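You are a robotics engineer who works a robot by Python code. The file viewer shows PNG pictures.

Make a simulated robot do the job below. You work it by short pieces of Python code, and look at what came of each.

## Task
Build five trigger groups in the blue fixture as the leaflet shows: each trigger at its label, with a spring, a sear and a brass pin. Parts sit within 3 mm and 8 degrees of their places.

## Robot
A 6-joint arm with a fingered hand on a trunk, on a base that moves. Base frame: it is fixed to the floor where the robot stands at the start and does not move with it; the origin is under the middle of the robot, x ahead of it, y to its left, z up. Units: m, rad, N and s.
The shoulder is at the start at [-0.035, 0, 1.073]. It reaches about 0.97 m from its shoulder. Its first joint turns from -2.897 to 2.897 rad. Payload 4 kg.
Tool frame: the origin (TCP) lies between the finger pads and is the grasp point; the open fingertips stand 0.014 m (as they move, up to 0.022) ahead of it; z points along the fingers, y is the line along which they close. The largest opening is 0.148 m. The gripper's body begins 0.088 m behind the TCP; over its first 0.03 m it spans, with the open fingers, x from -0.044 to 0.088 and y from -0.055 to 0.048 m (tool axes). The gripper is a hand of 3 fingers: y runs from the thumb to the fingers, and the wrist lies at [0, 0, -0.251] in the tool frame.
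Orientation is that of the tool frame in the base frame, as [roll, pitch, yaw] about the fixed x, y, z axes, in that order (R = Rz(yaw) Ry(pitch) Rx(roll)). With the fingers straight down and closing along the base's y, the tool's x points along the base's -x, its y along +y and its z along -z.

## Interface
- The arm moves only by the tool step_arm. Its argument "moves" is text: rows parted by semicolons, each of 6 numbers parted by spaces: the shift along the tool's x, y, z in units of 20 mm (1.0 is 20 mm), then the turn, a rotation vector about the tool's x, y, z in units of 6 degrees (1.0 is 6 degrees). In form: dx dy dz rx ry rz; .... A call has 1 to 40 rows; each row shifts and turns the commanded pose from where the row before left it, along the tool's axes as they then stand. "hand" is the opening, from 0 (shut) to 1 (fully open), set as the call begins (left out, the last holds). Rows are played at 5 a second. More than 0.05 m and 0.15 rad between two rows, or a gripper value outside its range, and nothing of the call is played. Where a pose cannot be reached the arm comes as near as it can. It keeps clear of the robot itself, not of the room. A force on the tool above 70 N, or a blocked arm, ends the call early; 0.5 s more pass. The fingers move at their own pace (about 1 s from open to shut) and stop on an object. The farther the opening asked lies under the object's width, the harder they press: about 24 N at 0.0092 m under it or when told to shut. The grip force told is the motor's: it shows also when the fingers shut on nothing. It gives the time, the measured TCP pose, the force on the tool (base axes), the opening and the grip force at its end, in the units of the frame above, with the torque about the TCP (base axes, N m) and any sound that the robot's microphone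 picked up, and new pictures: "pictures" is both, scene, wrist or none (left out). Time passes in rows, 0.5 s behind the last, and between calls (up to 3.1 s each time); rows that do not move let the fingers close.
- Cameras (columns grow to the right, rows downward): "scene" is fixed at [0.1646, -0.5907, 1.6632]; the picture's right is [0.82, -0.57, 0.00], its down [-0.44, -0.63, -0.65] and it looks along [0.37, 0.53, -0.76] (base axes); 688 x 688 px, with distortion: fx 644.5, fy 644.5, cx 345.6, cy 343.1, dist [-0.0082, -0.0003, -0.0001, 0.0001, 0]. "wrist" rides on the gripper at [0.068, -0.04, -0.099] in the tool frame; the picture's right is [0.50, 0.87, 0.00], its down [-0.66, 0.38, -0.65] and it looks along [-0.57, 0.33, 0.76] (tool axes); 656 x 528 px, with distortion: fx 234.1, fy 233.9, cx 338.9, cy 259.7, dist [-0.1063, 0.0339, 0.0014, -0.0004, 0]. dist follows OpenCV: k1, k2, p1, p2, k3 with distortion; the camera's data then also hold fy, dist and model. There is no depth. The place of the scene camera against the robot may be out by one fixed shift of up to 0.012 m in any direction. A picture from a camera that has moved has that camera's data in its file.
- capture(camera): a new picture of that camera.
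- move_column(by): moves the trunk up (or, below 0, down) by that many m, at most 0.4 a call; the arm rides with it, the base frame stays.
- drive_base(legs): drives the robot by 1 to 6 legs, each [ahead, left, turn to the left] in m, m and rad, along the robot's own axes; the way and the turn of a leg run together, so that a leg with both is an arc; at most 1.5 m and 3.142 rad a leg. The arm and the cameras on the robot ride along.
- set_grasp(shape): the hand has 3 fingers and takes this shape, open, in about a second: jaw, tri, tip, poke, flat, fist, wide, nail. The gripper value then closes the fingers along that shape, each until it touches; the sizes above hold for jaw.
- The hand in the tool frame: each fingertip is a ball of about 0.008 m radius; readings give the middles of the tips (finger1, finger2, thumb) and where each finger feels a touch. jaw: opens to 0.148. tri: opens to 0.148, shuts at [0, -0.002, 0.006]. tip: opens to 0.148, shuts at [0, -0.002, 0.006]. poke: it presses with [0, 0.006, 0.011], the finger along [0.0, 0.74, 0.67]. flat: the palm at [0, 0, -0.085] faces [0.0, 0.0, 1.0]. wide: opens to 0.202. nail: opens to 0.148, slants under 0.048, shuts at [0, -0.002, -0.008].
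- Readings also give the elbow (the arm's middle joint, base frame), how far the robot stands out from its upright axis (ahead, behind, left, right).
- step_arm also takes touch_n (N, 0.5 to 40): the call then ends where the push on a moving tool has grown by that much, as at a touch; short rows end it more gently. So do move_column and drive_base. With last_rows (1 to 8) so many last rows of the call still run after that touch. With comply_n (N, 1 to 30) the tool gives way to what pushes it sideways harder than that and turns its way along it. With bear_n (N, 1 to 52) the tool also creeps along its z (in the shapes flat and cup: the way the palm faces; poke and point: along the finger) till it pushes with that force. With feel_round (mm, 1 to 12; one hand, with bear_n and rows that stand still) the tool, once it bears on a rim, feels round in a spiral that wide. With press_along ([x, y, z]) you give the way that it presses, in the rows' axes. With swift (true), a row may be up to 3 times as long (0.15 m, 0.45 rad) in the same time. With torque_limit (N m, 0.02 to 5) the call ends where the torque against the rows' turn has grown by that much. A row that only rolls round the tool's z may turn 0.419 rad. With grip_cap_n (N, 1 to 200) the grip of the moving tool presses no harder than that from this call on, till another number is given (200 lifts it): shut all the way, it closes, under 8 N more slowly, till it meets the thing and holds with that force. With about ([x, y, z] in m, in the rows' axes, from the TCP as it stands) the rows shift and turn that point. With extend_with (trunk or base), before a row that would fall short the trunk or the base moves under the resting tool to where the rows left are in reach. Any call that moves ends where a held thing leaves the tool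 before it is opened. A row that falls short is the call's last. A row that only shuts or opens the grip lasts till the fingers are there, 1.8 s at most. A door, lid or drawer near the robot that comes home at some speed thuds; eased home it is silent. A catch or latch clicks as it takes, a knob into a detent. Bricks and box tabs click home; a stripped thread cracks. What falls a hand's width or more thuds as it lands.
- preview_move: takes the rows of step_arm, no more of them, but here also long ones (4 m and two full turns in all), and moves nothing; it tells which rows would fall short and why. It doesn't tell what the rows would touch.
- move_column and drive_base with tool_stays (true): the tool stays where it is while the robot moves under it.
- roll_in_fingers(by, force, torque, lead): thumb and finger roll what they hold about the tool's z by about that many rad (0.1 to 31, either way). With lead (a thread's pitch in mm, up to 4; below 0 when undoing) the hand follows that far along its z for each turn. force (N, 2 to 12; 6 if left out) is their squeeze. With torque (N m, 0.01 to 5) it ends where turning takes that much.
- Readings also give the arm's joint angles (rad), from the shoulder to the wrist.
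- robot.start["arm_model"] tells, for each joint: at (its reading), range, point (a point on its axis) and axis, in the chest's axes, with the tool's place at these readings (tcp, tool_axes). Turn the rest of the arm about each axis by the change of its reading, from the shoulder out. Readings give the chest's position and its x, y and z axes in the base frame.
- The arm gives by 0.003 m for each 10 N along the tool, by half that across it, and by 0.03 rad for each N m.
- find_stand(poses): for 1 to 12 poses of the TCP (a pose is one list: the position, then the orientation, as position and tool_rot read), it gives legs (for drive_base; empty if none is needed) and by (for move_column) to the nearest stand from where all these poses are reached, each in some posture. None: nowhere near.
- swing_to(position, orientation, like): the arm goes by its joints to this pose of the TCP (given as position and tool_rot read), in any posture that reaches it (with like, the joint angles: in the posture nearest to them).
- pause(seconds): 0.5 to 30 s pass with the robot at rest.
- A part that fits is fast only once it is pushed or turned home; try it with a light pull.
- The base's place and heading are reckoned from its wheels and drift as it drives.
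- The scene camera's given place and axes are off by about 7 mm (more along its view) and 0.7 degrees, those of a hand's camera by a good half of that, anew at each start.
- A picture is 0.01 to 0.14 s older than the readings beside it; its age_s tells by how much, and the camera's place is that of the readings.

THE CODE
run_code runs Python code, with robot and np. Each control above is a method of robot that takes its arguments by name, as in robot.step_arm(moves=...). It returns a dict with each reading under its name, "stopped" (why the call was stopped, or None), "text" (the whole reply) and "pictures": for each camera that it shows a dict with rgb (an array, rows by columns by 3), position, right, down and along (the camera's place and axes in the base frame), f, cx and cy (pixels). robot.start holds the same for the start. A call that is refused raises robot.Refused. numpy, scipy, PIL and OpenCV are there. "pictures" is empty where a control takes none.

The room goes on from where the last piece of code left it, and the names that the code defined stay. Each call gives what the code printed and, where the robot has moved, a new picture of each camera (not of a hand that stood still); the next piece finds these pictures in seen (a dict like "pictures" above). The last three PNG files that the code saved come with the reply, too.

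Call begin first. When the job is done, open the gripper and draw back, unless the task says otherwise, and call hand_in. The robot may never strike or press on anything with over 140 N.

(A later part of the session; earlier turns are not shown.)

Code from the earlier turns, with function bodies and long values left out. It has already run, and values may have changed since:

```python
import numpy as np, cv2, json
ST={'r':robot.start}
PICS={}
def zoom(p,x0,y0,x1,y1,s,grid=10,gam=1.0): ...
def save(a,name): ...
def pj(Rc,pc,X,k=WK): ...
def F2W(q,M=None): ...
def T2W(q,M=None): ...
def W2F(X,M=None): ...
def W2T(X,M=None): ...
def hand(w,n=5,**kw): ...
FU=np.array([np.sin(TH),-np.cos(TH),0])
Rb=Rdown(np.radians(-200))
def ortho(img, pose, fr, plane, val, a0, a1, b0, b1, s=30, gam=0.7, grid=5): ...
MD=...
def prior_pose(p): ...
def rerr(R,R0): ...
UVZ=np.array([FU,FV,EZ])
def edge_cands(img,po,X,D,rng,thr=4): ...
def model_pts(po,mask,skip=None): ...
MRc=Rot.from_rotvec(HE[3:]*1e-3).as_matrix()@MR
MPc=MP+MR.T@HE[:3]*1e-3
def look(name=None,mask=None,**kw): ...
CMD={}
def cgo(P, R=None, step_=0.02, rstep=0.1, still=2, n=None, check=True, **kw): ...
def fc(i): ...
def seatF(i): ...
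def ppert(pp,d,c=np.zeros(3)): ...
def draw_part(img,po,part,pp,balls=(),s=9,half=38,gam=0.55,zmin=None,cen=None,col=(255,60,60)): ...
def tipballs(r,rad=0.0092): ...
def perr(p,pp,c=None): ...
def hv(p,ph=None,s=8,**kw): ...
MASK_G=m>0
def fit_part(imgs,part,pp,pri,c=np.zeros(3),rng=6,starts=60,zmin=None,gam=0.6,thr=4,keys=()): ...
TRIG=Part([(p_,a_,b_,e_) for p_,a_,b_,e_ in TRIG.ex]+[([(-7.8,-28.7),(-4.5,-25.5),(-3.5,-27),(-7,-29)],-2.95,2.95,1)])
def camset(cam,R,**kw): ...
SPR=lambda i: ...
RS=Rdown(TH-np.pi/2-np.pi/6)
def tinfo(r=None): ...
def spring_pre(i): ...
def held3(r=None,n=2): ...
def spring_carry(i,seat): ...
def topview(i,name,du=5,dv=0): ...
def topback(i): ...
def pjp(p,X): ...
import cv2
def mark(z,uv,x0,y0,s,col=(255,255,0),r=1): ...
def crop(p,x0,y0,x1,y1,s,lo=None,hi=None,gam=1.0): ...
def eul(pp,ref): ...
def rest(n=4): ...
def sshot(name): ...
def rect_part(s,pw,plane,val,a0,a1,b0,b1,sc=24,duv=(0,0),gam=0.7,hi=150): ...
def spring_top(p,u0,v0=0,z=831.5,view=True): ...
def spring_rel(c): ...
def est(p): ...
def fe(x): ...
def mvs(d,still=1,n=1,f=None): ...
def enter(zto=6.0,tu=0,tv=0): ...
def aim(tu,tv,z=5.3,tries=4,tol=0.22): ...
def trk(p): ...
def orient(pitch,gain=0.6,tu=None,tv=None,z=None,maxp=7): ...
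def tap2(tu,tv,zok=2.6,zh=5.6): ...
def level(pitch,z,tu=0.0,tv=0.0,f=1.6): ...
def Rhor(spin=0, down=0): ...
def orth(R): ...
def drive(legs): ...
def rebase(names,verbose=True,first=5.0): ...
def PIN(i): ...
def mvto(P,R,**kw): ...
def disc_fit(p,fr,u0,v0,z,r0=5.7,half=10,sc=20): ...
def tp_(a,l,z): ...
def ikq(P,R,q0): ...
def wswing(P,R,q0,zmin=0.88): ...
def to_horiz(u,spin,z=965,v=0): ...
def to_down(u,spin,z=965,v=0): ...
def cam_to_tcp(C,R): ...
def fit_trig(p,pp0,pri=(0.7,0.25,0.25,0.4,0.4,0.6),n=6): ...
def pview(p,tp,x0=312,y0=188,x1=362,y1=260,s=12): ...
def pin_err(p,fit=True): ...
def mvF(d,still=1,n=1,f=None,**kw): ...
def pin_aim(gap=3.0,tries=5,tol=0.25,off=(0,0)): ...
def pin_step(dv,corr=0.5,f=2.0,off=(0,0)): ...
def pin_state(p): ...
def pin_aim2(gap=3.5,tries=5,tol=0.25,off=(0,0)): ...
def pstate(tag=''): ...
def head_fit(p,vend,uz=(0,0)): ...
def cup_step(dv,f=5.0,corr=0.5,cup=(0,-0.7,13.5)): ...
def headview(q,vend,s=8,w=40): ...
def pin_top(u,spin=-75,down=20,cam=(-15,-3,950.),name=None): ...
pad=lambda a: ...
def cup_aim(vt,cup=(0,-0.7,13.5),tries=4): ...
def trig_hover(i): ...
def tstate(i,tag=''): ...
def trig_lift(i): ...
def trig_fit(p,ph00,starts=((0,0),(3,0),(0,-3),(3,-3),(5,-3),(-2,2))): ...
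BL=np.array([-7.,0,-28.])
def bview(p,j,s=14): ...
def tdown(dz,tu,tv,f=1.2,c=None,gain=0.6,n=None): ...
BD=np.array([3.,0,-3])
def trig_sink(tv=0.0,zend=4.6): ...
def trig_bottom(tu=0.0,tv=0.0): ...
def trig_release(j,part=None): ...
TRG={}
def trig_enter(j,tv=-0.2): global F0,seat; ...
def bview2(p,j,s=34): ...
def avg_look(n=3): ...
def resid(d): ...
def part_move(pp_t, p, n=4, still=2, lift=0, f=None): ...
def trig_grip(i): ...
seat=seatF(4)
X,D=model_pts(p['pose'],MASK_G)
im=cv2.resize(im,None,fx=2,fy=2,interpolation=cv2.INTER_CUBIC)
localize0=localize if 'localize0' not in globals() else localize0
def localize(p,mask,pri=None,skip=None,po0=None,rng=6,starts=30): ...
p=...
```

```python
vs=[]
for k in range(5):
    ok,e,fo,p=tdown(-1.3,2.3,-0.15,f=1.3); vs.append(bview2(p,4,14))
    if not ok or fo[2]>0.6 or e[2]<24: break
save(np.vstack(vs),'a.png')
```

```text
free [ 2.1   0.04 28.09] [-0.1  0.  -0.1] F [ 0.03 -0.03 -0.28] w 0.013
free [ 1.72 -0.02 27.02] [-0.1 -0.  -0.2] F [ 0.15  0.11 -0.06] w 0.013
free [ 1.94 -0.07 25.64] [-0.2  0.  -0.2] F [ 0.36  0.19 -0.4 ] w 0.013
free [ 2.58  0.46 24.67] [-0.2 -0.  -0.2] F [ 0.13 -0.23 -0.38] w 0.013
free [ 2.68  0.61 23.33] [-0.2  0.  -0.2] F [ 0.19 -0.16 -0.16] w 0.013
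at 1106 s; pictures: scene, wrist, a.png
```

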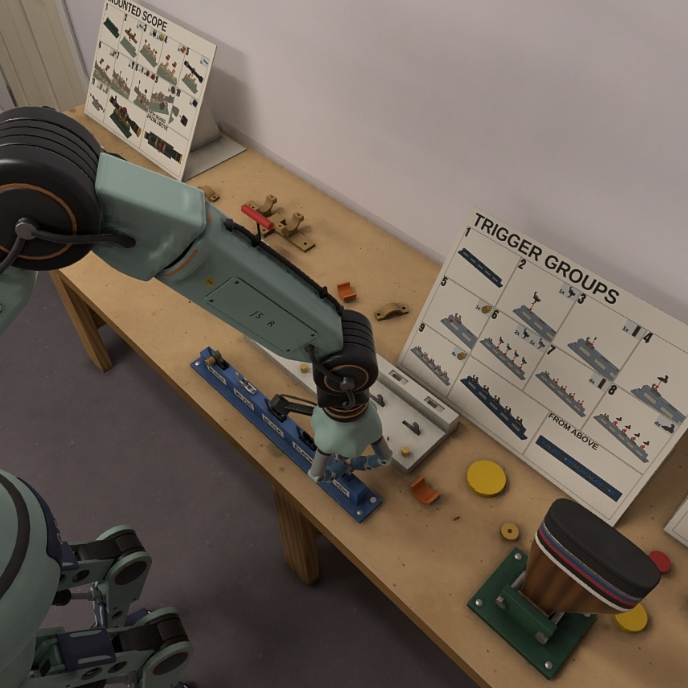

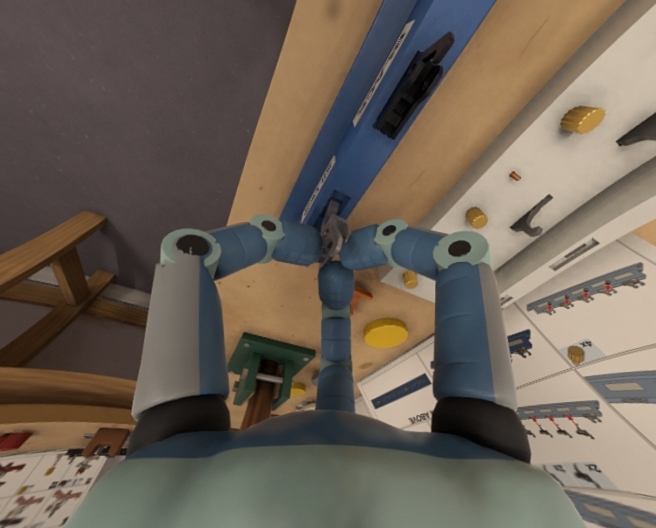

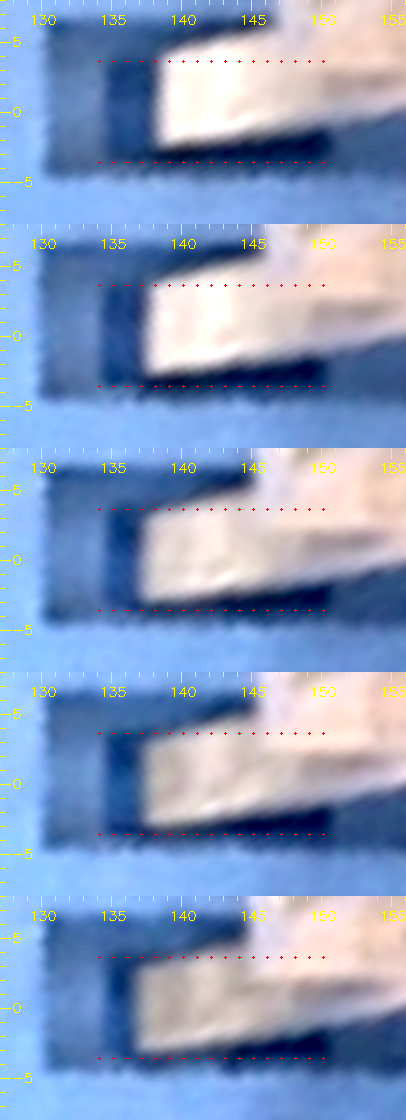

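```python
p=trig_sink(0.0,zend=5.2); a=hv(p,s=9,half=42,cen=(330,235),gam=0.7); print(p['q'],p.get('uscan'))
if perr(p,seat,BD)[0][2]<6.0:
    p,e=trig_bottom(0.0,0.0)
save(np.hstack([a,hv(p,s=9,half=42,cen=(330,235),gam=0.7)]),'b.png')
```

```text
free [ 1.46 -0.37 19.44] [-0.2  0.  -0.2] F [-0.23 -0.17 -0.54] w 0.013
free [ 1.33 -0.7  17.06] [-0.2 -0.  -0.3] F [ 0.17  0.14 -0.18] w 0.013
free [ 1.62 -0.81 14.39] [-0.2  0.  -0.2] F [ 0.26 -0.06 -0.35] w 0.013
free [ 1.54  0.86 10.06] [-0.2 -0.  -0.2] F [ 0.08 -0.59 -0.16] w 0.013
free [0.96 0.14 6.46] [-0.1 -0.  -0.2] F [ 0.1   0.36 -0.25] w 0.013
free [0.31 0.81 5.38] [-0.2  0.  -0.2] F [-0.09 -0.17 -0.41] w 0.013
{'n': 285, 'inl': 0.87, 'd': [-0.9, 0.1, -0.3, 0.9, -0.5, -0.5], 'sd': [0.14, 0.21, 0.21]} (np.float64(0.1), np.float64(28.2), np.float64(27.3))
free [ 0.18 -0.2   4.27] [-0.2  0.  -0.2] F [ 0.31 -0.08 -0.09] w 0.013
free [-0.24 -0.02  2.06] [-0.1 -0.  -0.2] F [ 0.14  0.23 -0.27] w 0.013
free [ 0.5  -0.03  1.11] [-0.3 -0.  -0.2] F [-0.03 -0.35  0.02] w 0.013
free [ 0.52 -0.04  1.13] [-0.3 -0.  -0.2] F [-0.1  -0.16 -0.39] w 0.013
HIT  [ 0.24 -0.25  1.05] [-0.3 -0.  -0.2] F [-0.18 -0.07  0.28] w 0.013
at 1122 s; pictures: scene, wrist, b.png
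```

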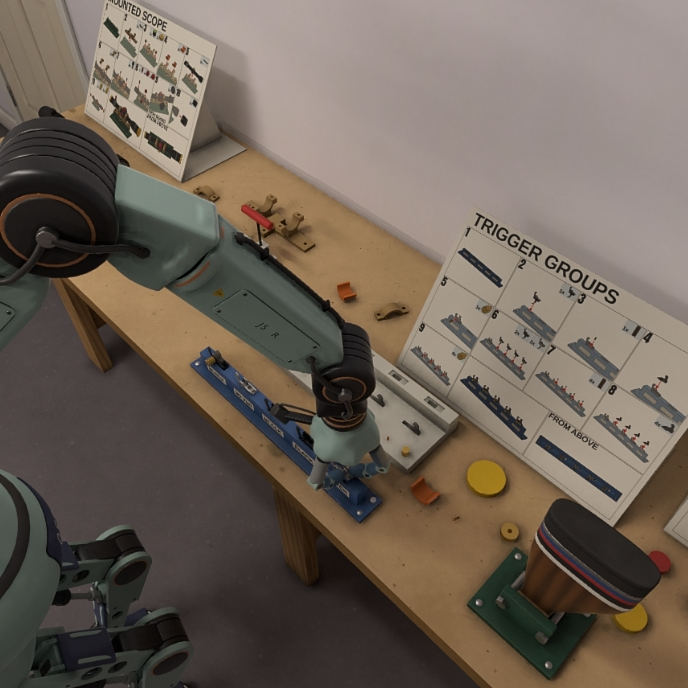

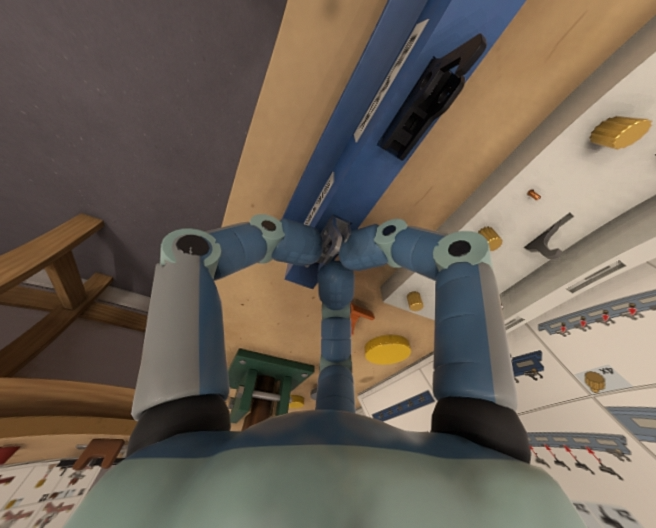

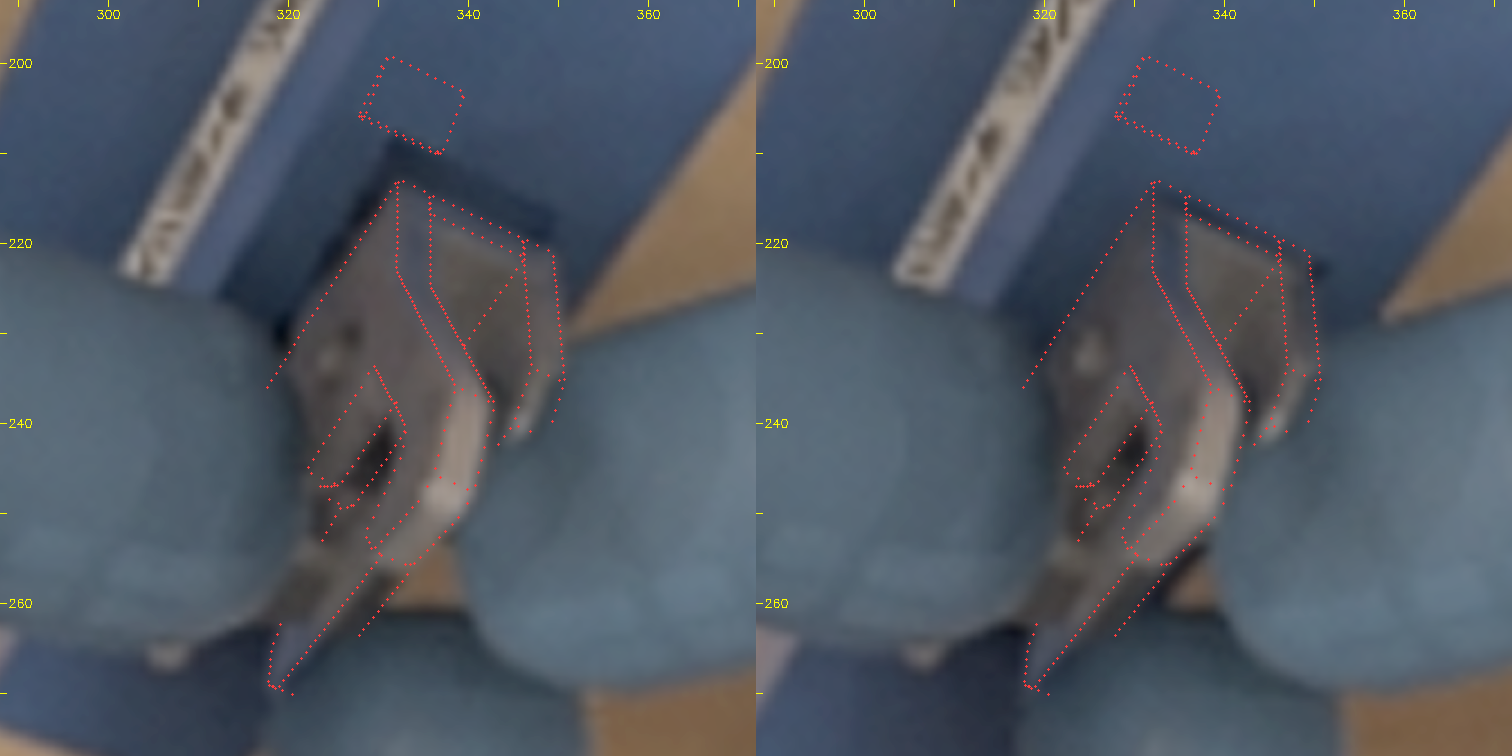

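```python
p,tp=trig_release(4)
save(draw_part(p['rgb'],p['pose'],TRIG,tp,(),s=10,half=40,zmin=0.5,gam=0.7),'a.png')
```

```text
trigger 4 [-0.    0.15  0.2 ] [ 0.3 -0.3  0.5] 0.74
at 1127 s; pictures: scene, wrist, a.png
```

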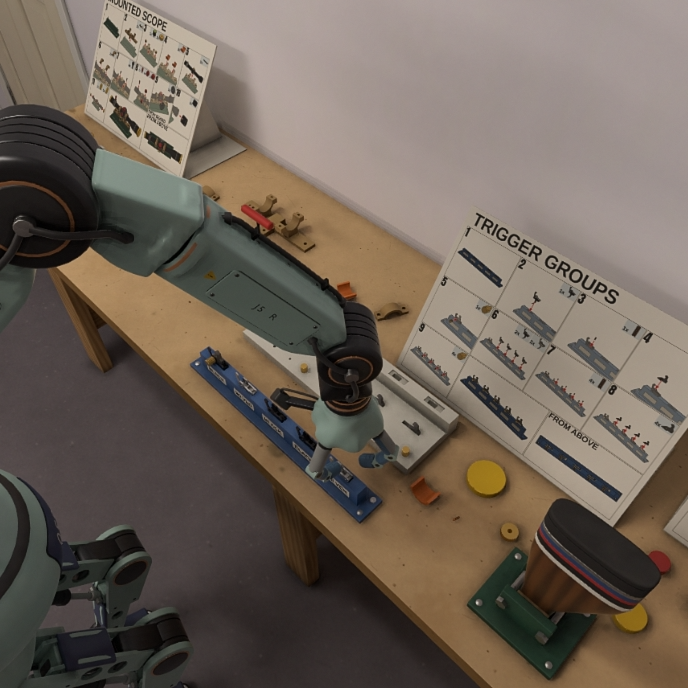

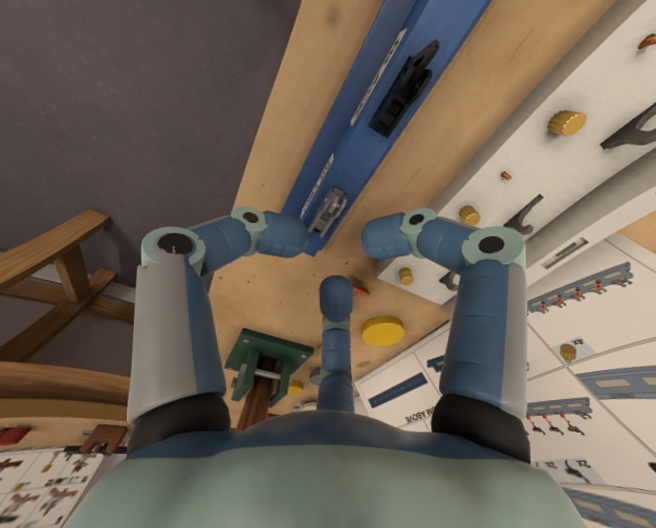

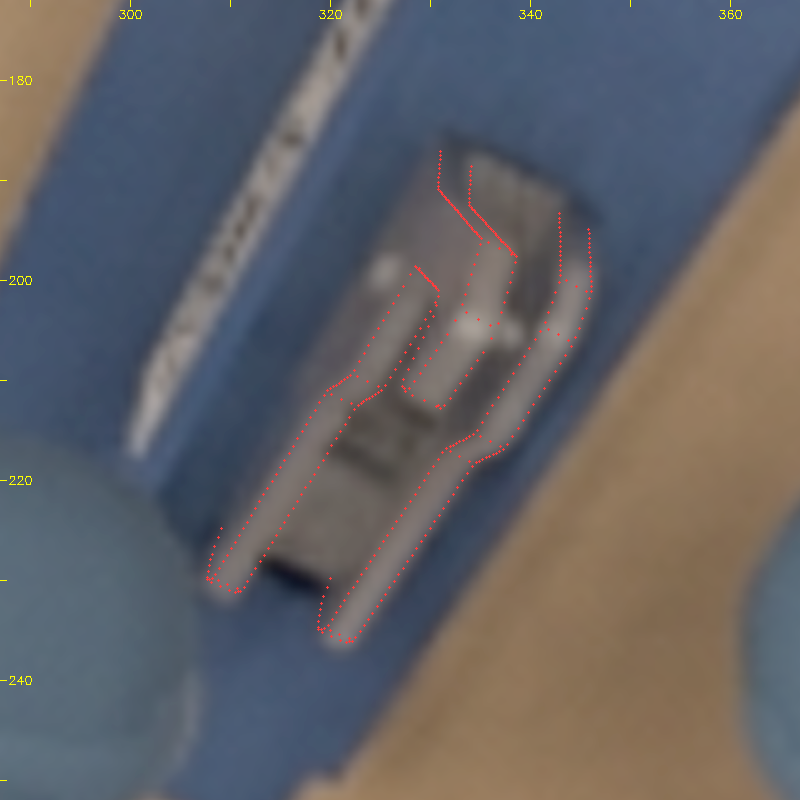

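```python
p=topview(4,'tv4'); print(p['q'],p.get('uscan'),W2F(p['pose'][1]).round(1),W2F(p['tool'][0]).round(1))
q=avg_look(4)
def tview(q,j,z=823,s=26,lo=None,hi=None,gam=0.8):
    a=ortho(q['rgb'],q['pose'],F2W,'z',z,fc(j)-20,fc(j)+24,-8,8,s,1.0).astype(np.float32)
    lo=np.percentile(a,0.5) if lo is None else lo; hi=np.percentile(a,97) if hi is None else hi
    return np.ascontiguousarray((np.clip((a-lo)/(hi-lo),0,1)**gam*255).astype(np.uint8))
save(np.vstack([tview(q,4,821.5),tview(q,4,826)]),'a.png'); PICS['tv4']=q
```

```text
{'n': 144, 'inl': 0.9, 'd': [0.5, 0.1, 0.6, -0.2, 0.1, -1.0], 'sd': [0.06, 0.18, 0.24]} (np.float64(0.1), np.float64(23.2), np.float64(22.3)) [147.4  -0.7 905.9] [145.5 -80.7 806.6]
at 1137 s; pictures: scene, wrist, a.png
```

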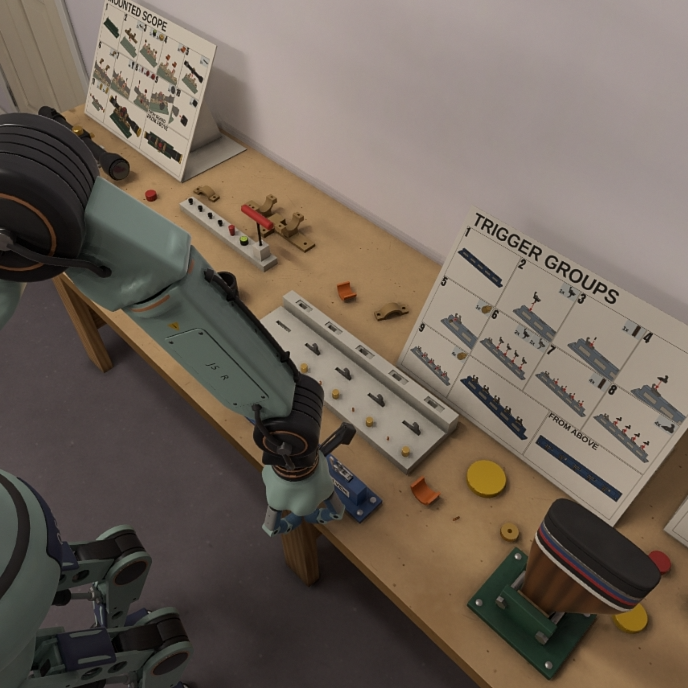

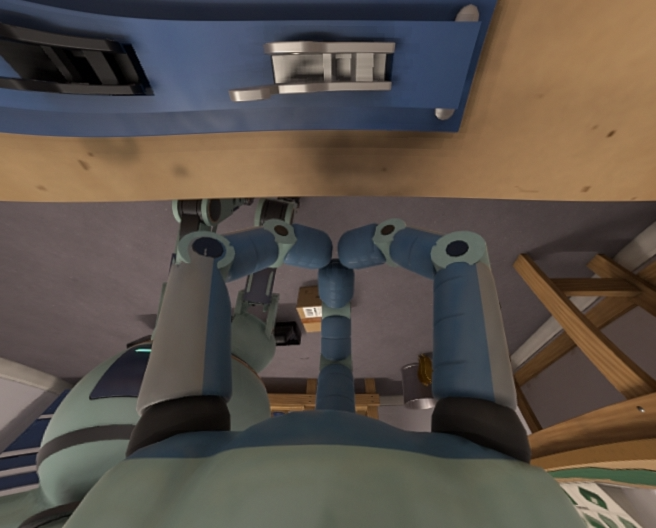

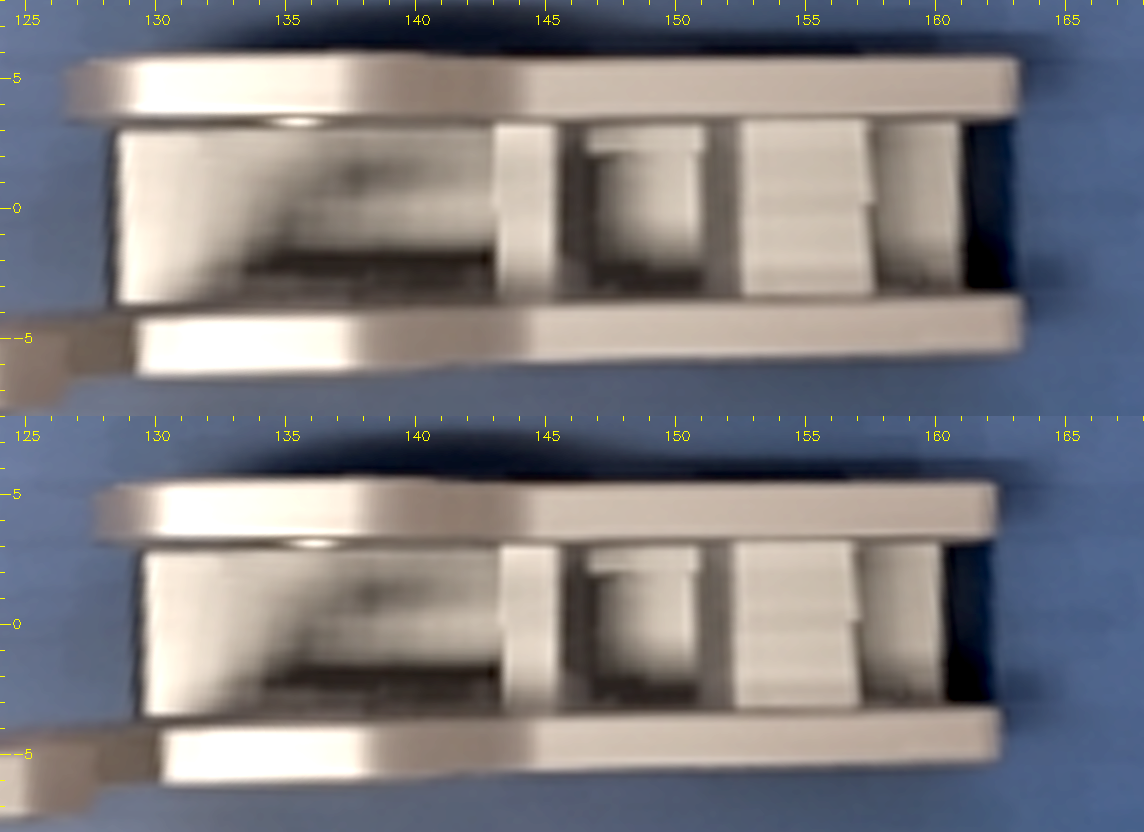

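```python
ims=[]
for j in (3,2,1):
    camset(F2W((fc(j)+5,0,905)),Rb,step_=0.02,still=3); q=avg_look(4); PICS['tv%d'%j]=q
    print(j,q['q'],q.get('uscan'),W2F(q['pose'][1]).round(1))
    a=tview(q,j,824,hi=None if j==1 else 70,gam=0.7)
    for du in (3,5,7): cv2.line(a,(int((20+du)*26),30),(int((20+du)*26),60),(255,0,0),1)
    ims.append(a)
save(np.vstack(ims),'a.png')
```

```text
3 {'n': 163, 'inl': 0.96, 'd': [-0.0, 0.3, 1.3, 0.3, -0.1, -0.1], 'sd': [0.07, 0.37, 0.18]} (np.float64(0.0), np.float64(4.8), np.float64(4.8)) [ 75.   -0.1 906.2]
2 {'n': 161, 'inl': 0.91, 'd': [0.0, 0.4, -1.2, 0.0, 0.5, -1.2], 'sd': [0.16, 0.9, 0.21]} None [  3.3   0.  904.8]
1 {'n': 140, 'inl': 0.94, 'd': [0.0, -0.2, -0.6, -0.2, 1.3, -1.7], 'sd': [0.16, 0.9, 0.22]} None [-69.3  -0.3 904. ]
at 1141 s; pictures: scene, wrist, a.png
```

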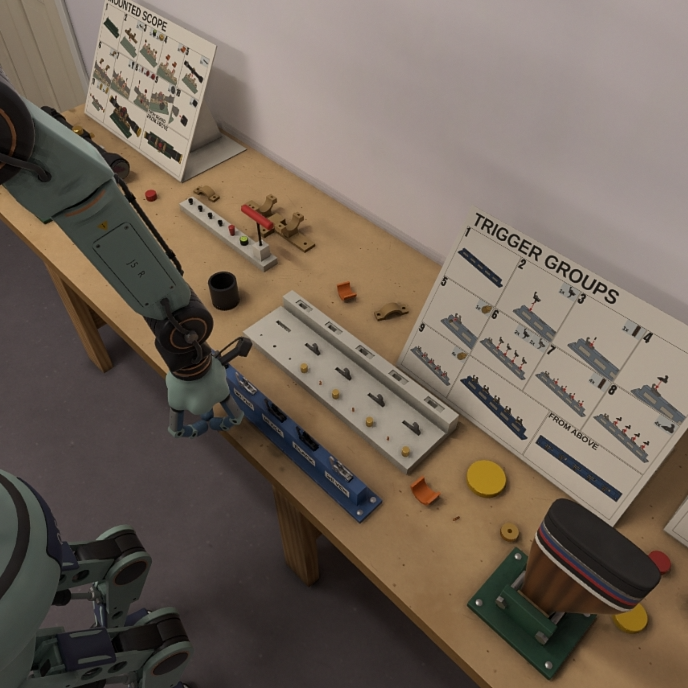

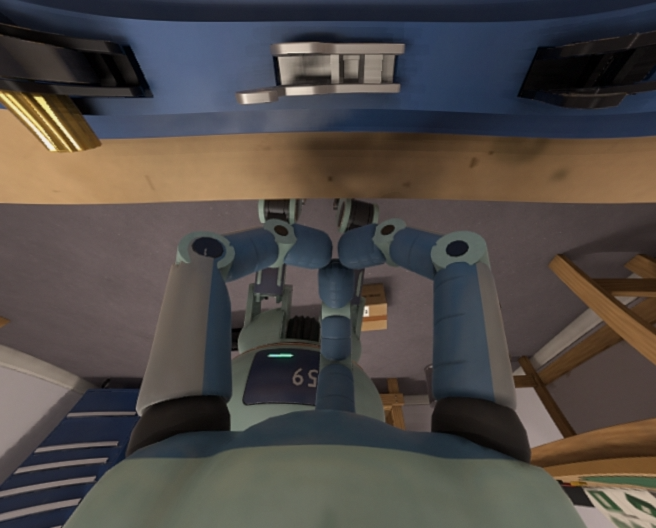

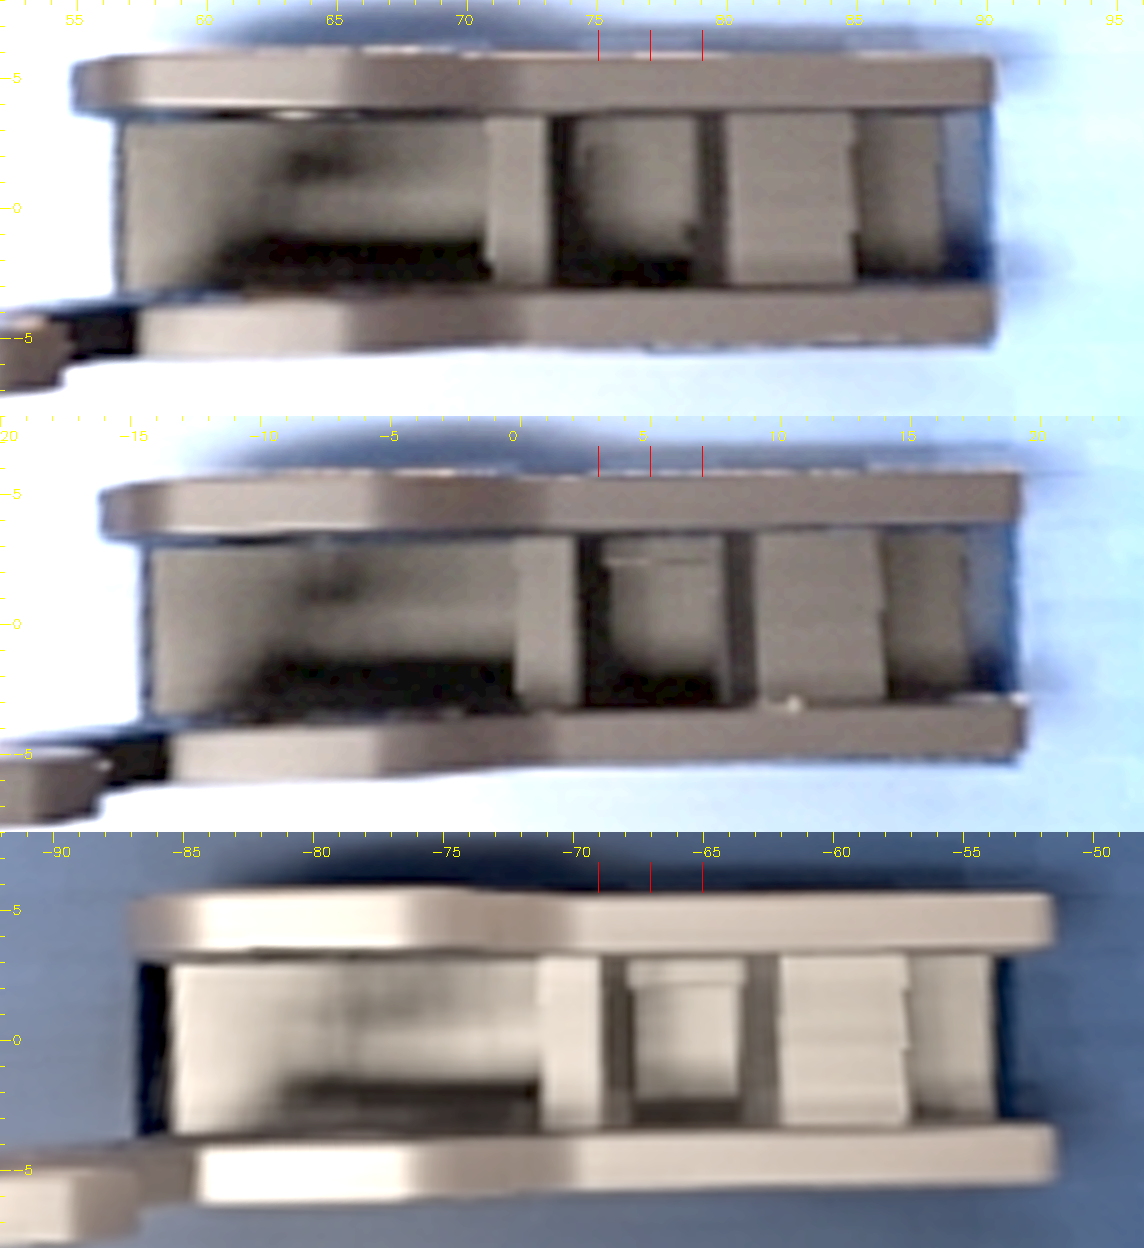

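```python
SEAT={1:(fc(1)+6.1,-0.05),2:(fc(2)+4.95,0.1),3:(fc(3)+4.6,0.25),4:(fc(4)+4.9,0.05)}
topback(1)
a=spring_pre(2); save(a,'a.png'); print(tinfo(),ST['p']['q'])
```

```text
pre [ 0.25 -0.15 -0.27]
t 1153.9 r [14.8 14.3 13.2] w 13.6 gf 0.1 touch None {'n': 484, 'inl': 0.92, 'd': [-0.6, 0.3, 0.6, 0.6, 0.1, -0.2], 'sd': [0.06, 0.1, 0.04]}
at 1154 s; pictures: scene, wrist, a.png
```

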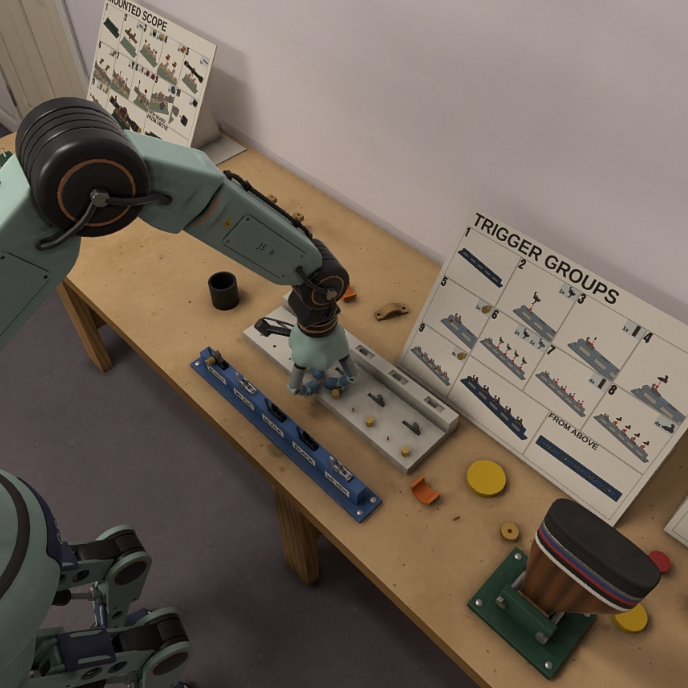

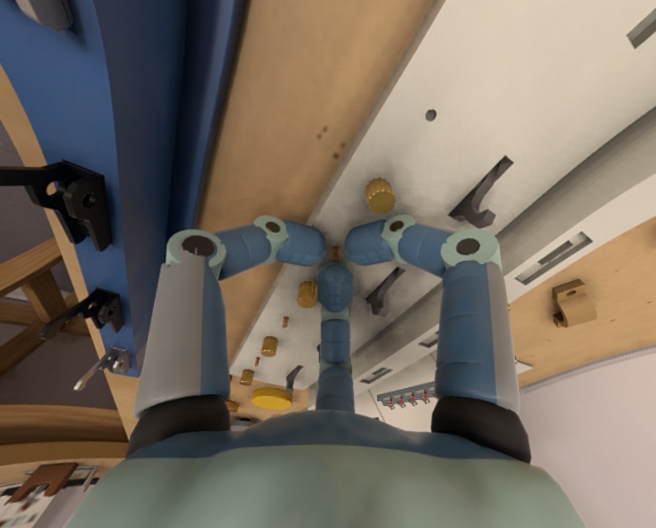

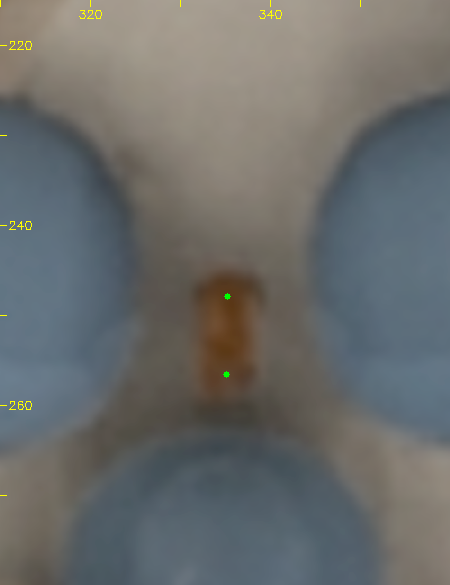

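```python
def spring_grip(i):
    cgo(T2W((*SPR(i),796.6)),still=3); p=look(); print((W2T(p['tool'][0])-[*SPR(i),0]).round(2),rest(2))
    hand(0.0,2,grip_cap_n=2)
    for k in range(4):
        hand(0.0,3,grip_cap_n=2); print(tinfo())
        if held3(n=3) and ST['r']['gripper_force']>1.5 and k>0: break
    p=look(); print((W2T(p['tool'][0])-[*SPR(i),0]).round(2),rest(2))
    return p
p=spring_grip(2); save(zoom(p,310,215,360,280,9,gam=0.7),'a.png')
```

```text
[  0.23  -0.36 797.4 ] [-0.11 -0.45  3.46]
t 1157.4 r [7.7 9.  8.7] w 2.0 gf 2.0 touch [[3.6, 1.2, -2.5], [-1.8, 2.3, -9.1], [0.7, -4.2, -4.2]]
t 1158.1 r [7.7 9.  8.7] w 2.0 gf 1.5 touch [[3.8, 0.9, -2.6], [-1.9, 2.1, -8.6], [1.0, -4.4, -3.9]]
t 1158.9 r [7.7 9.  8.7] w 1.7 gf 1.4 touch [[3.8, 0.8, -3.5], [-3.4, 2.2, -6.8], [1.1, -4.6, -4.2]]
t 1159.6 r [7.7 9.3 8.7] w 1.7 gf 3.0 touch [[4.4, 1.0, -4.4], [-4.2, 2.9, -5.5], [0.6, -4.0, -3.9]]
[  0.2   -0.17 796.94] [0.04 0.02 2.43]
at 1160 s; pictures: scene, wrist, a.png
```

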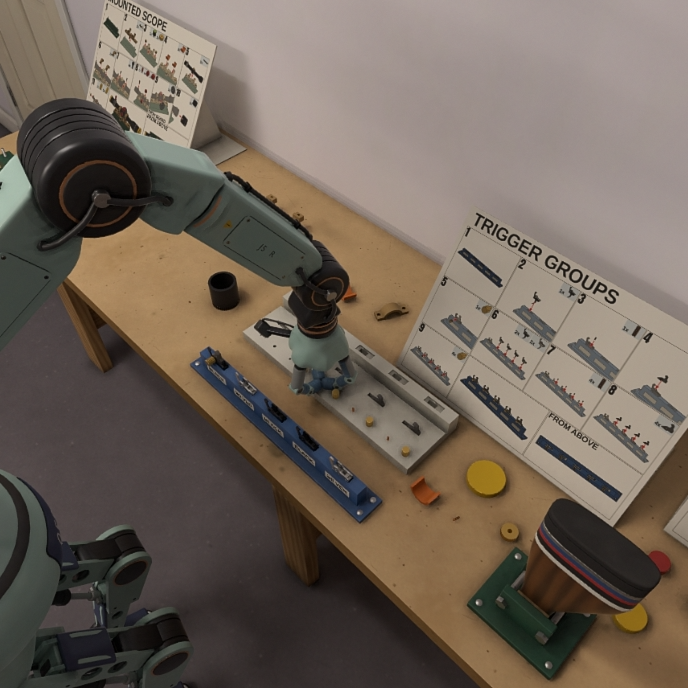

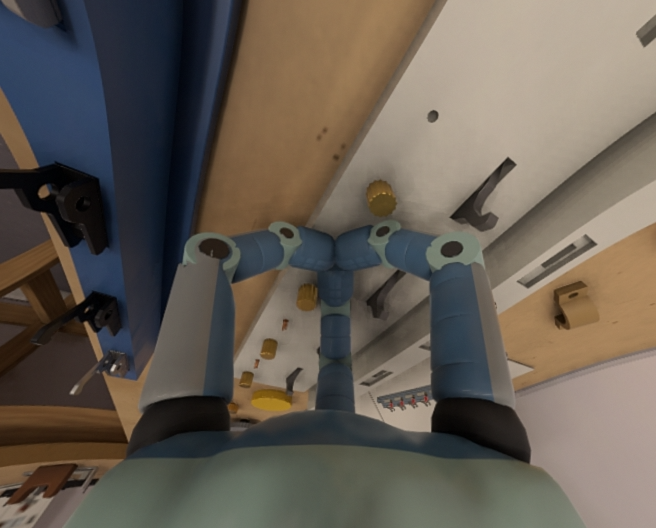

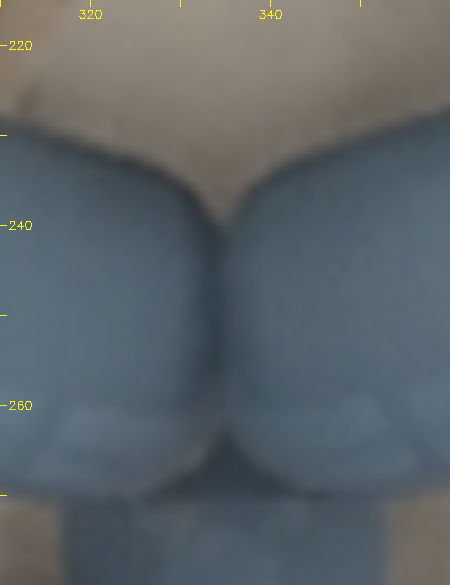

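```python
cgo(CMD['P']+[0,0,0.004],step_=0.002,still=2); print(tinfo())
cgo(CMD['P']+[0,0,0.006],step_=0.003,still=3); print(tinfo())
p=look(); save(zoom(p,310,205,360,280,9,gam=0.7),'a.png')
```

```text
t 1161.4 r [7.7 9.4 8.7] w 1.7 gf 1.9 touch [[2.1, -0.4, -6.6], [-2.0, 2.0, -8.7], [1.5, -0.9, -5.7]]
t 1162.7 r [7.7 9.4 8.7] w 1.7 gf 2.3 touch [[2.3, 0.0, -5.6], [-1.3, 1.8, -8.4], [0.9, -0.9, -6.8]]
at 1163 s; pictures: scene, wrist, a.png
```

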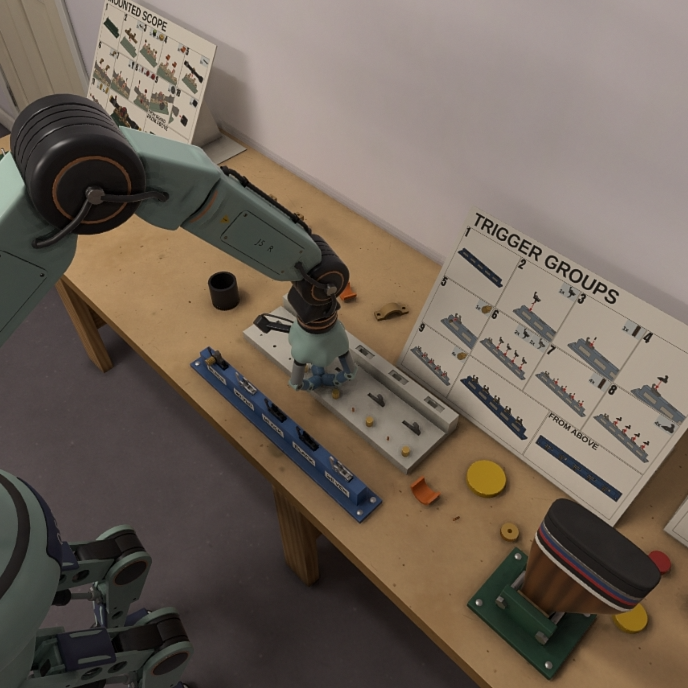

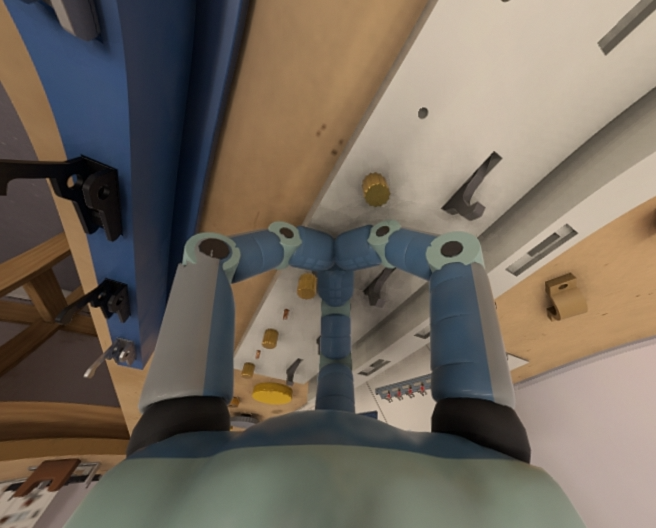

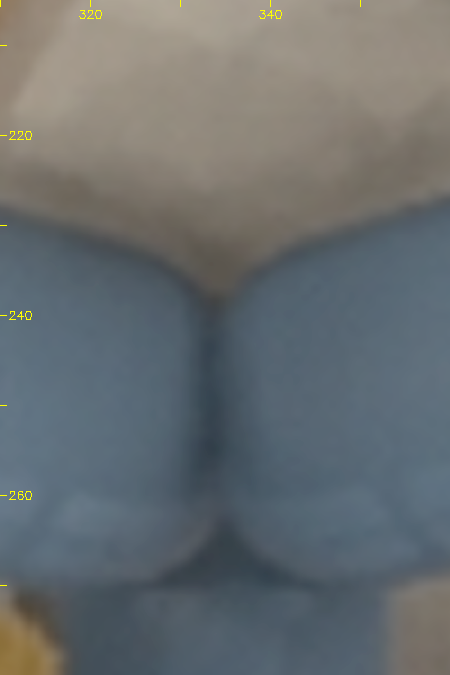

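```python
p=spring_carry(2,SEAT[2]); print(p['q'],p.get('uscan'),rest(3))
def trig_now(p,j,n=4,pri=(0.6,0.25,0.15,0.3,0.3,0.6)):
    rs=np.random.RandomState(0); best=None; pri=np.array(pri); T=p['tool']
    balls=[(T[1]@b+T[0],r) for b,r in tipballs(p['r'],0.0098)]
    for i in range(n):
        pp,inf=fit_part([(p['rgb'],p['pose'],balls)],TRIG,ppert(TRG[j],rs.randn(6)*pri*0.7*(i>0),np.array([-8,0,8.])),pri,c=np.array([-8,0,8.]),rng=3,starts=8,zmin=0.5)
        if best is None or inf['sc']>best[1]['sc']: best=(pp,inf)
    pp=best[0]; print('trigger now',(W2F(pp[1])-[fc(j)-1.1,0,MD['bz']]).round(2),eul(pp,seatF(j)).round(1),best[1]['inl'],best[1]['n'])
    return pp,balls
for j in (1,2,3,4): TRG[j]=(UVZ.T,F2W((SEAT[j][0]-6.0,SEAT[j][1],MD['bz'])))
pp,balls=trig_now(p,2)
save(draw_part(p['rgb'],p['pose'],TRIG,pp,balls,s=10,half=40,zmin=0.5,gam=0.5),'a.png')
```

```text
t 1164.0 r [7.7 9.4 8.7] w 1.4 gf 1.7 touch [[0.5, 1.7, -8.0], [-2.3, 2.4, -8.0], [0.3, -0.7, -8.0]]
t 1167.0 r [7.7 9.1 7.4] w 1.5 gf 2.5 touch [[1.5, 1.5, -6.9], [-2.1, 0.8, -8.1], [0.2, -1.3, -6.5]]
[-0.27  0.3  -0.45]
  e [-0.2   0.49  0.12] [-0.8 -0.7 -2.6] 0.97 [0.16, -0.53, 0.38]
  e [-0.07 -0.87  0.29] [-1.8 -0.1 -2.4] 0.97 [0.43, 0.0, 0.13]
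  e [ 0.6  -0.14 -0.68] [-1.7 -0.4 -2.5] 0.97 [0.11, -0.1, 0.09]
  e [-0.01 -0.06 -0.19] [-0.7  0.4 -1.7] 0.97 [0.19, -0.17, 0.45]
t 1172.3 r [7.7 9.1 7.4] w 1.6 gf 2.2 touch [[2.1, 0.8, -6.2], [-2.4, 1.4, -8.3], [-0.1, -2.3, -7.2]]
{'n': 448, 'inl': 0.97, 'd': [0.0, -0.0, -0.0, 0.1, 0.1, -0.0], 'sd': [0.09, 0.24, 0.15], 'shift': np.float64(1.9)} (np.float64(1.9), np.float64(20.4), np.float64(3.6)) [ 0.29 -0.14  0.26]
trigger now [ 0.26 -0.08 -0.02] [0.8 0.  0.1] 0.55 219
at 1173 s; pictures: scene, wrist, a.png
```

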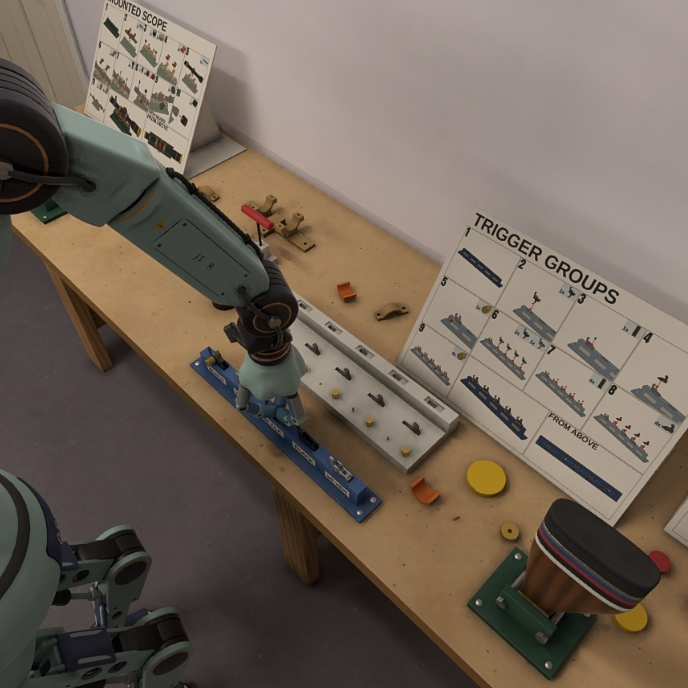

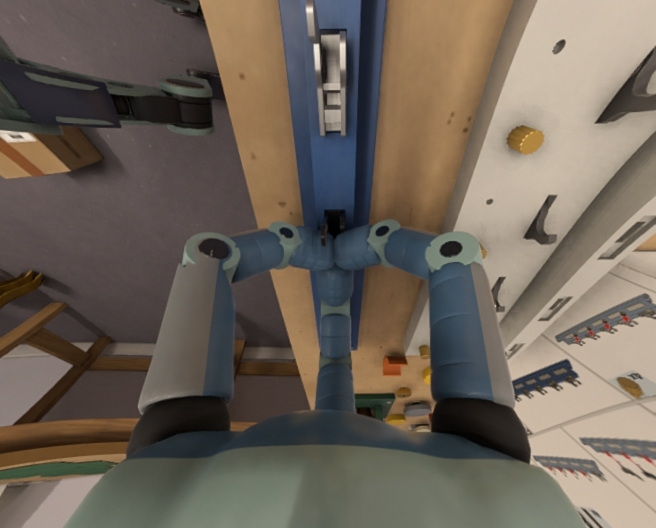

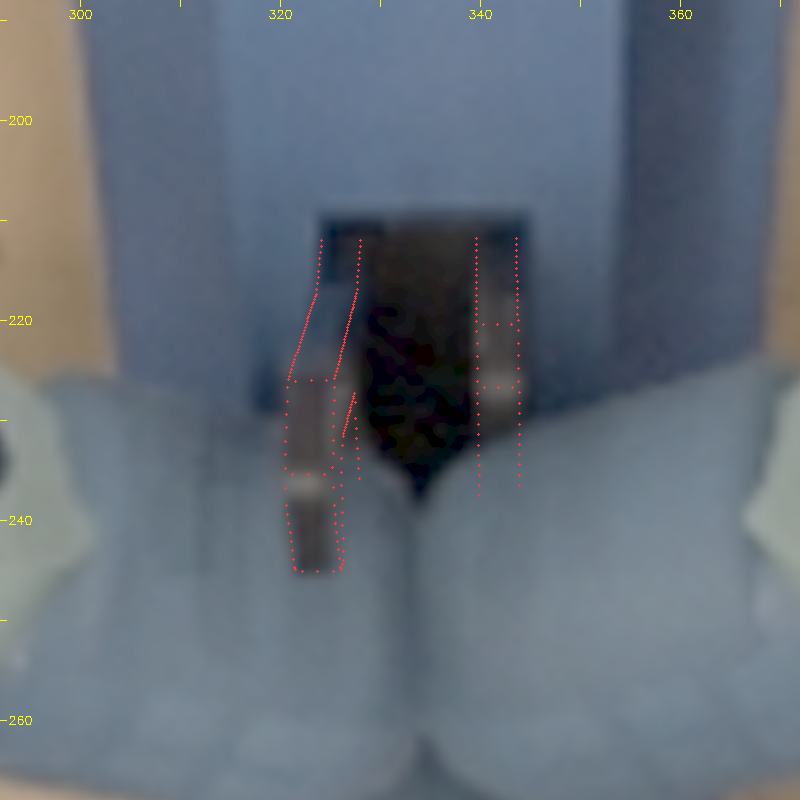

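```python
def spring_drop(j):
    hand(0.05,3); print(tinfo()); hand(0.05,2)
    cgo(CMD['P']+[0,0,0.006],step_=0.003,still=0)
    cgo(F2W((SEAT[j][0]+12,0,866)),RS,still=2,step_=0.01,hand=0.2); p=avg_look(3)
    c=pjp(p,F2W(np.array([[SEAT[j][0],SEAT[j][1],827.]])))[0].round().astype(int)
    z=crop(p,c[0]-25,c[1]-35,c[0]+25,c[1]+25,12,lo=0,hi=130,gam=0.7)
    return mark(z,pjp(p,F2W(np.array([[SEAT[j][0],SEAT[j][1],831.5],[SEAT[j][0],SEAT[j][1],826]]))),c[0]-25,c[1]-35,12,r=3,col=(0,255,0))
save(spring_drop(2),'a.png')
```

```text
t 1174.4 r [10.3 11.5 11.2] w 6.4 gf 0.0 touch None
at 1177 s; pictures: scene, wrist, a.png
```

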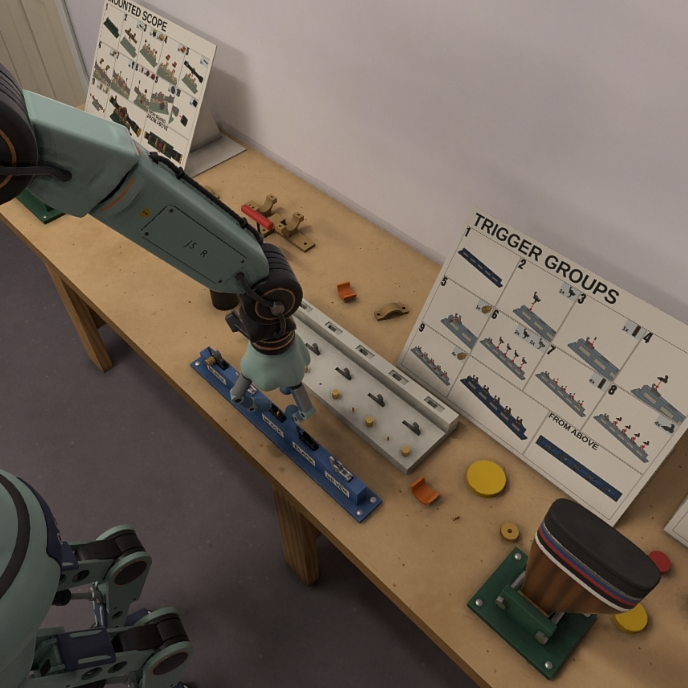

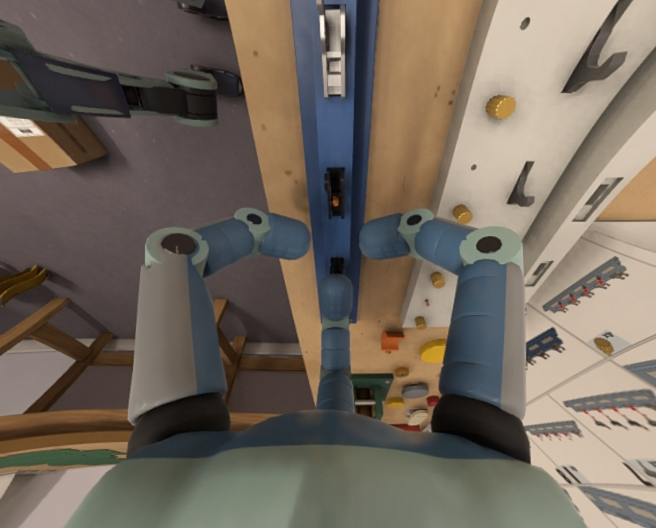

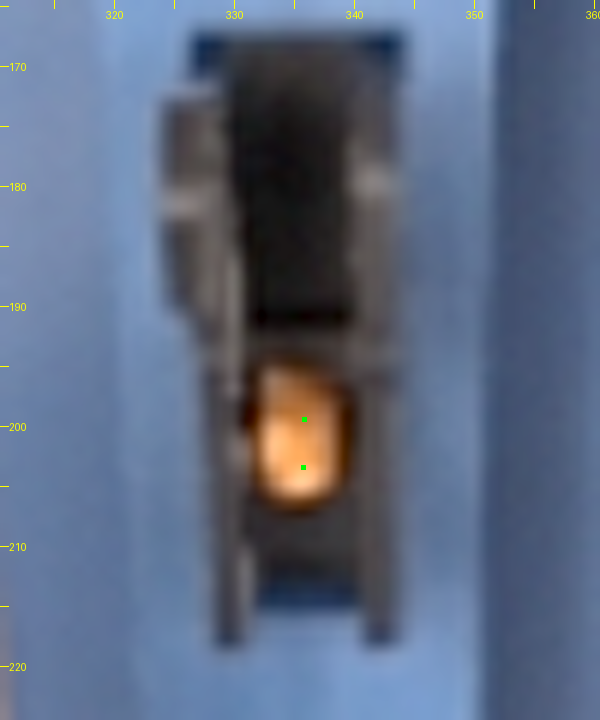

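```python
a=spring_pre(3); print(ST['p']['q'])
p=spring_grip(3)
cgo(CMD['P']+[0,0,0.004],step_=0.002,still=2); print(tinfo())
cgo(CMD['P']+[0,0,0.004],step_=0.003,still=3); print(tinfo())
save(a,'a.png')
```

```text
pre [ 0.02 -0.22 -0.14]
{'n': 415, 'inl': 0.91, 'd': [-0.2, 0.7, 0.3, -1.0, -1.0, -1.2], 'sd': [0.06, 0.1, 0.05]}
[ -0.37   0.28 797.28] [-0.4   0.41  2.09]
t 1187.0 r [9.1 8.4 8. ] w 1.7 gf 2.1 touch [[2.8, 1.5, -7.9], [-4.7, 1.5, -4.3], [-0.9, -2.5, -3.6]]
t 1187.7 r [9.1 8.4 8. ] w 1.7 gf 2.7 touch [[1.9, 2.1, -7.4], [-3.6, 1.2, -4.0], [-1.1, -2.6, -4.1]]
[ -0.13   0.2  796.99] [0.09 0.36 1.65]
t 1189.5 r [8.6 8.4 8.7] w 1.8 gf 1.5 touch [[1.8, 2.2, -8.1], [-1.7, 1.6, -7.3], [0.6, -0.9, -7.6]]
t 1190.6 r [8.6 8.4 8.2] w 2.5 gf 1.6 touch [[1.9, 2.3, -9.2], [-1.0, 0.9, -8.2], [0.9, -1.7, -7.1]]
at 1191 s; pictures: scene, wrist, a.png
```

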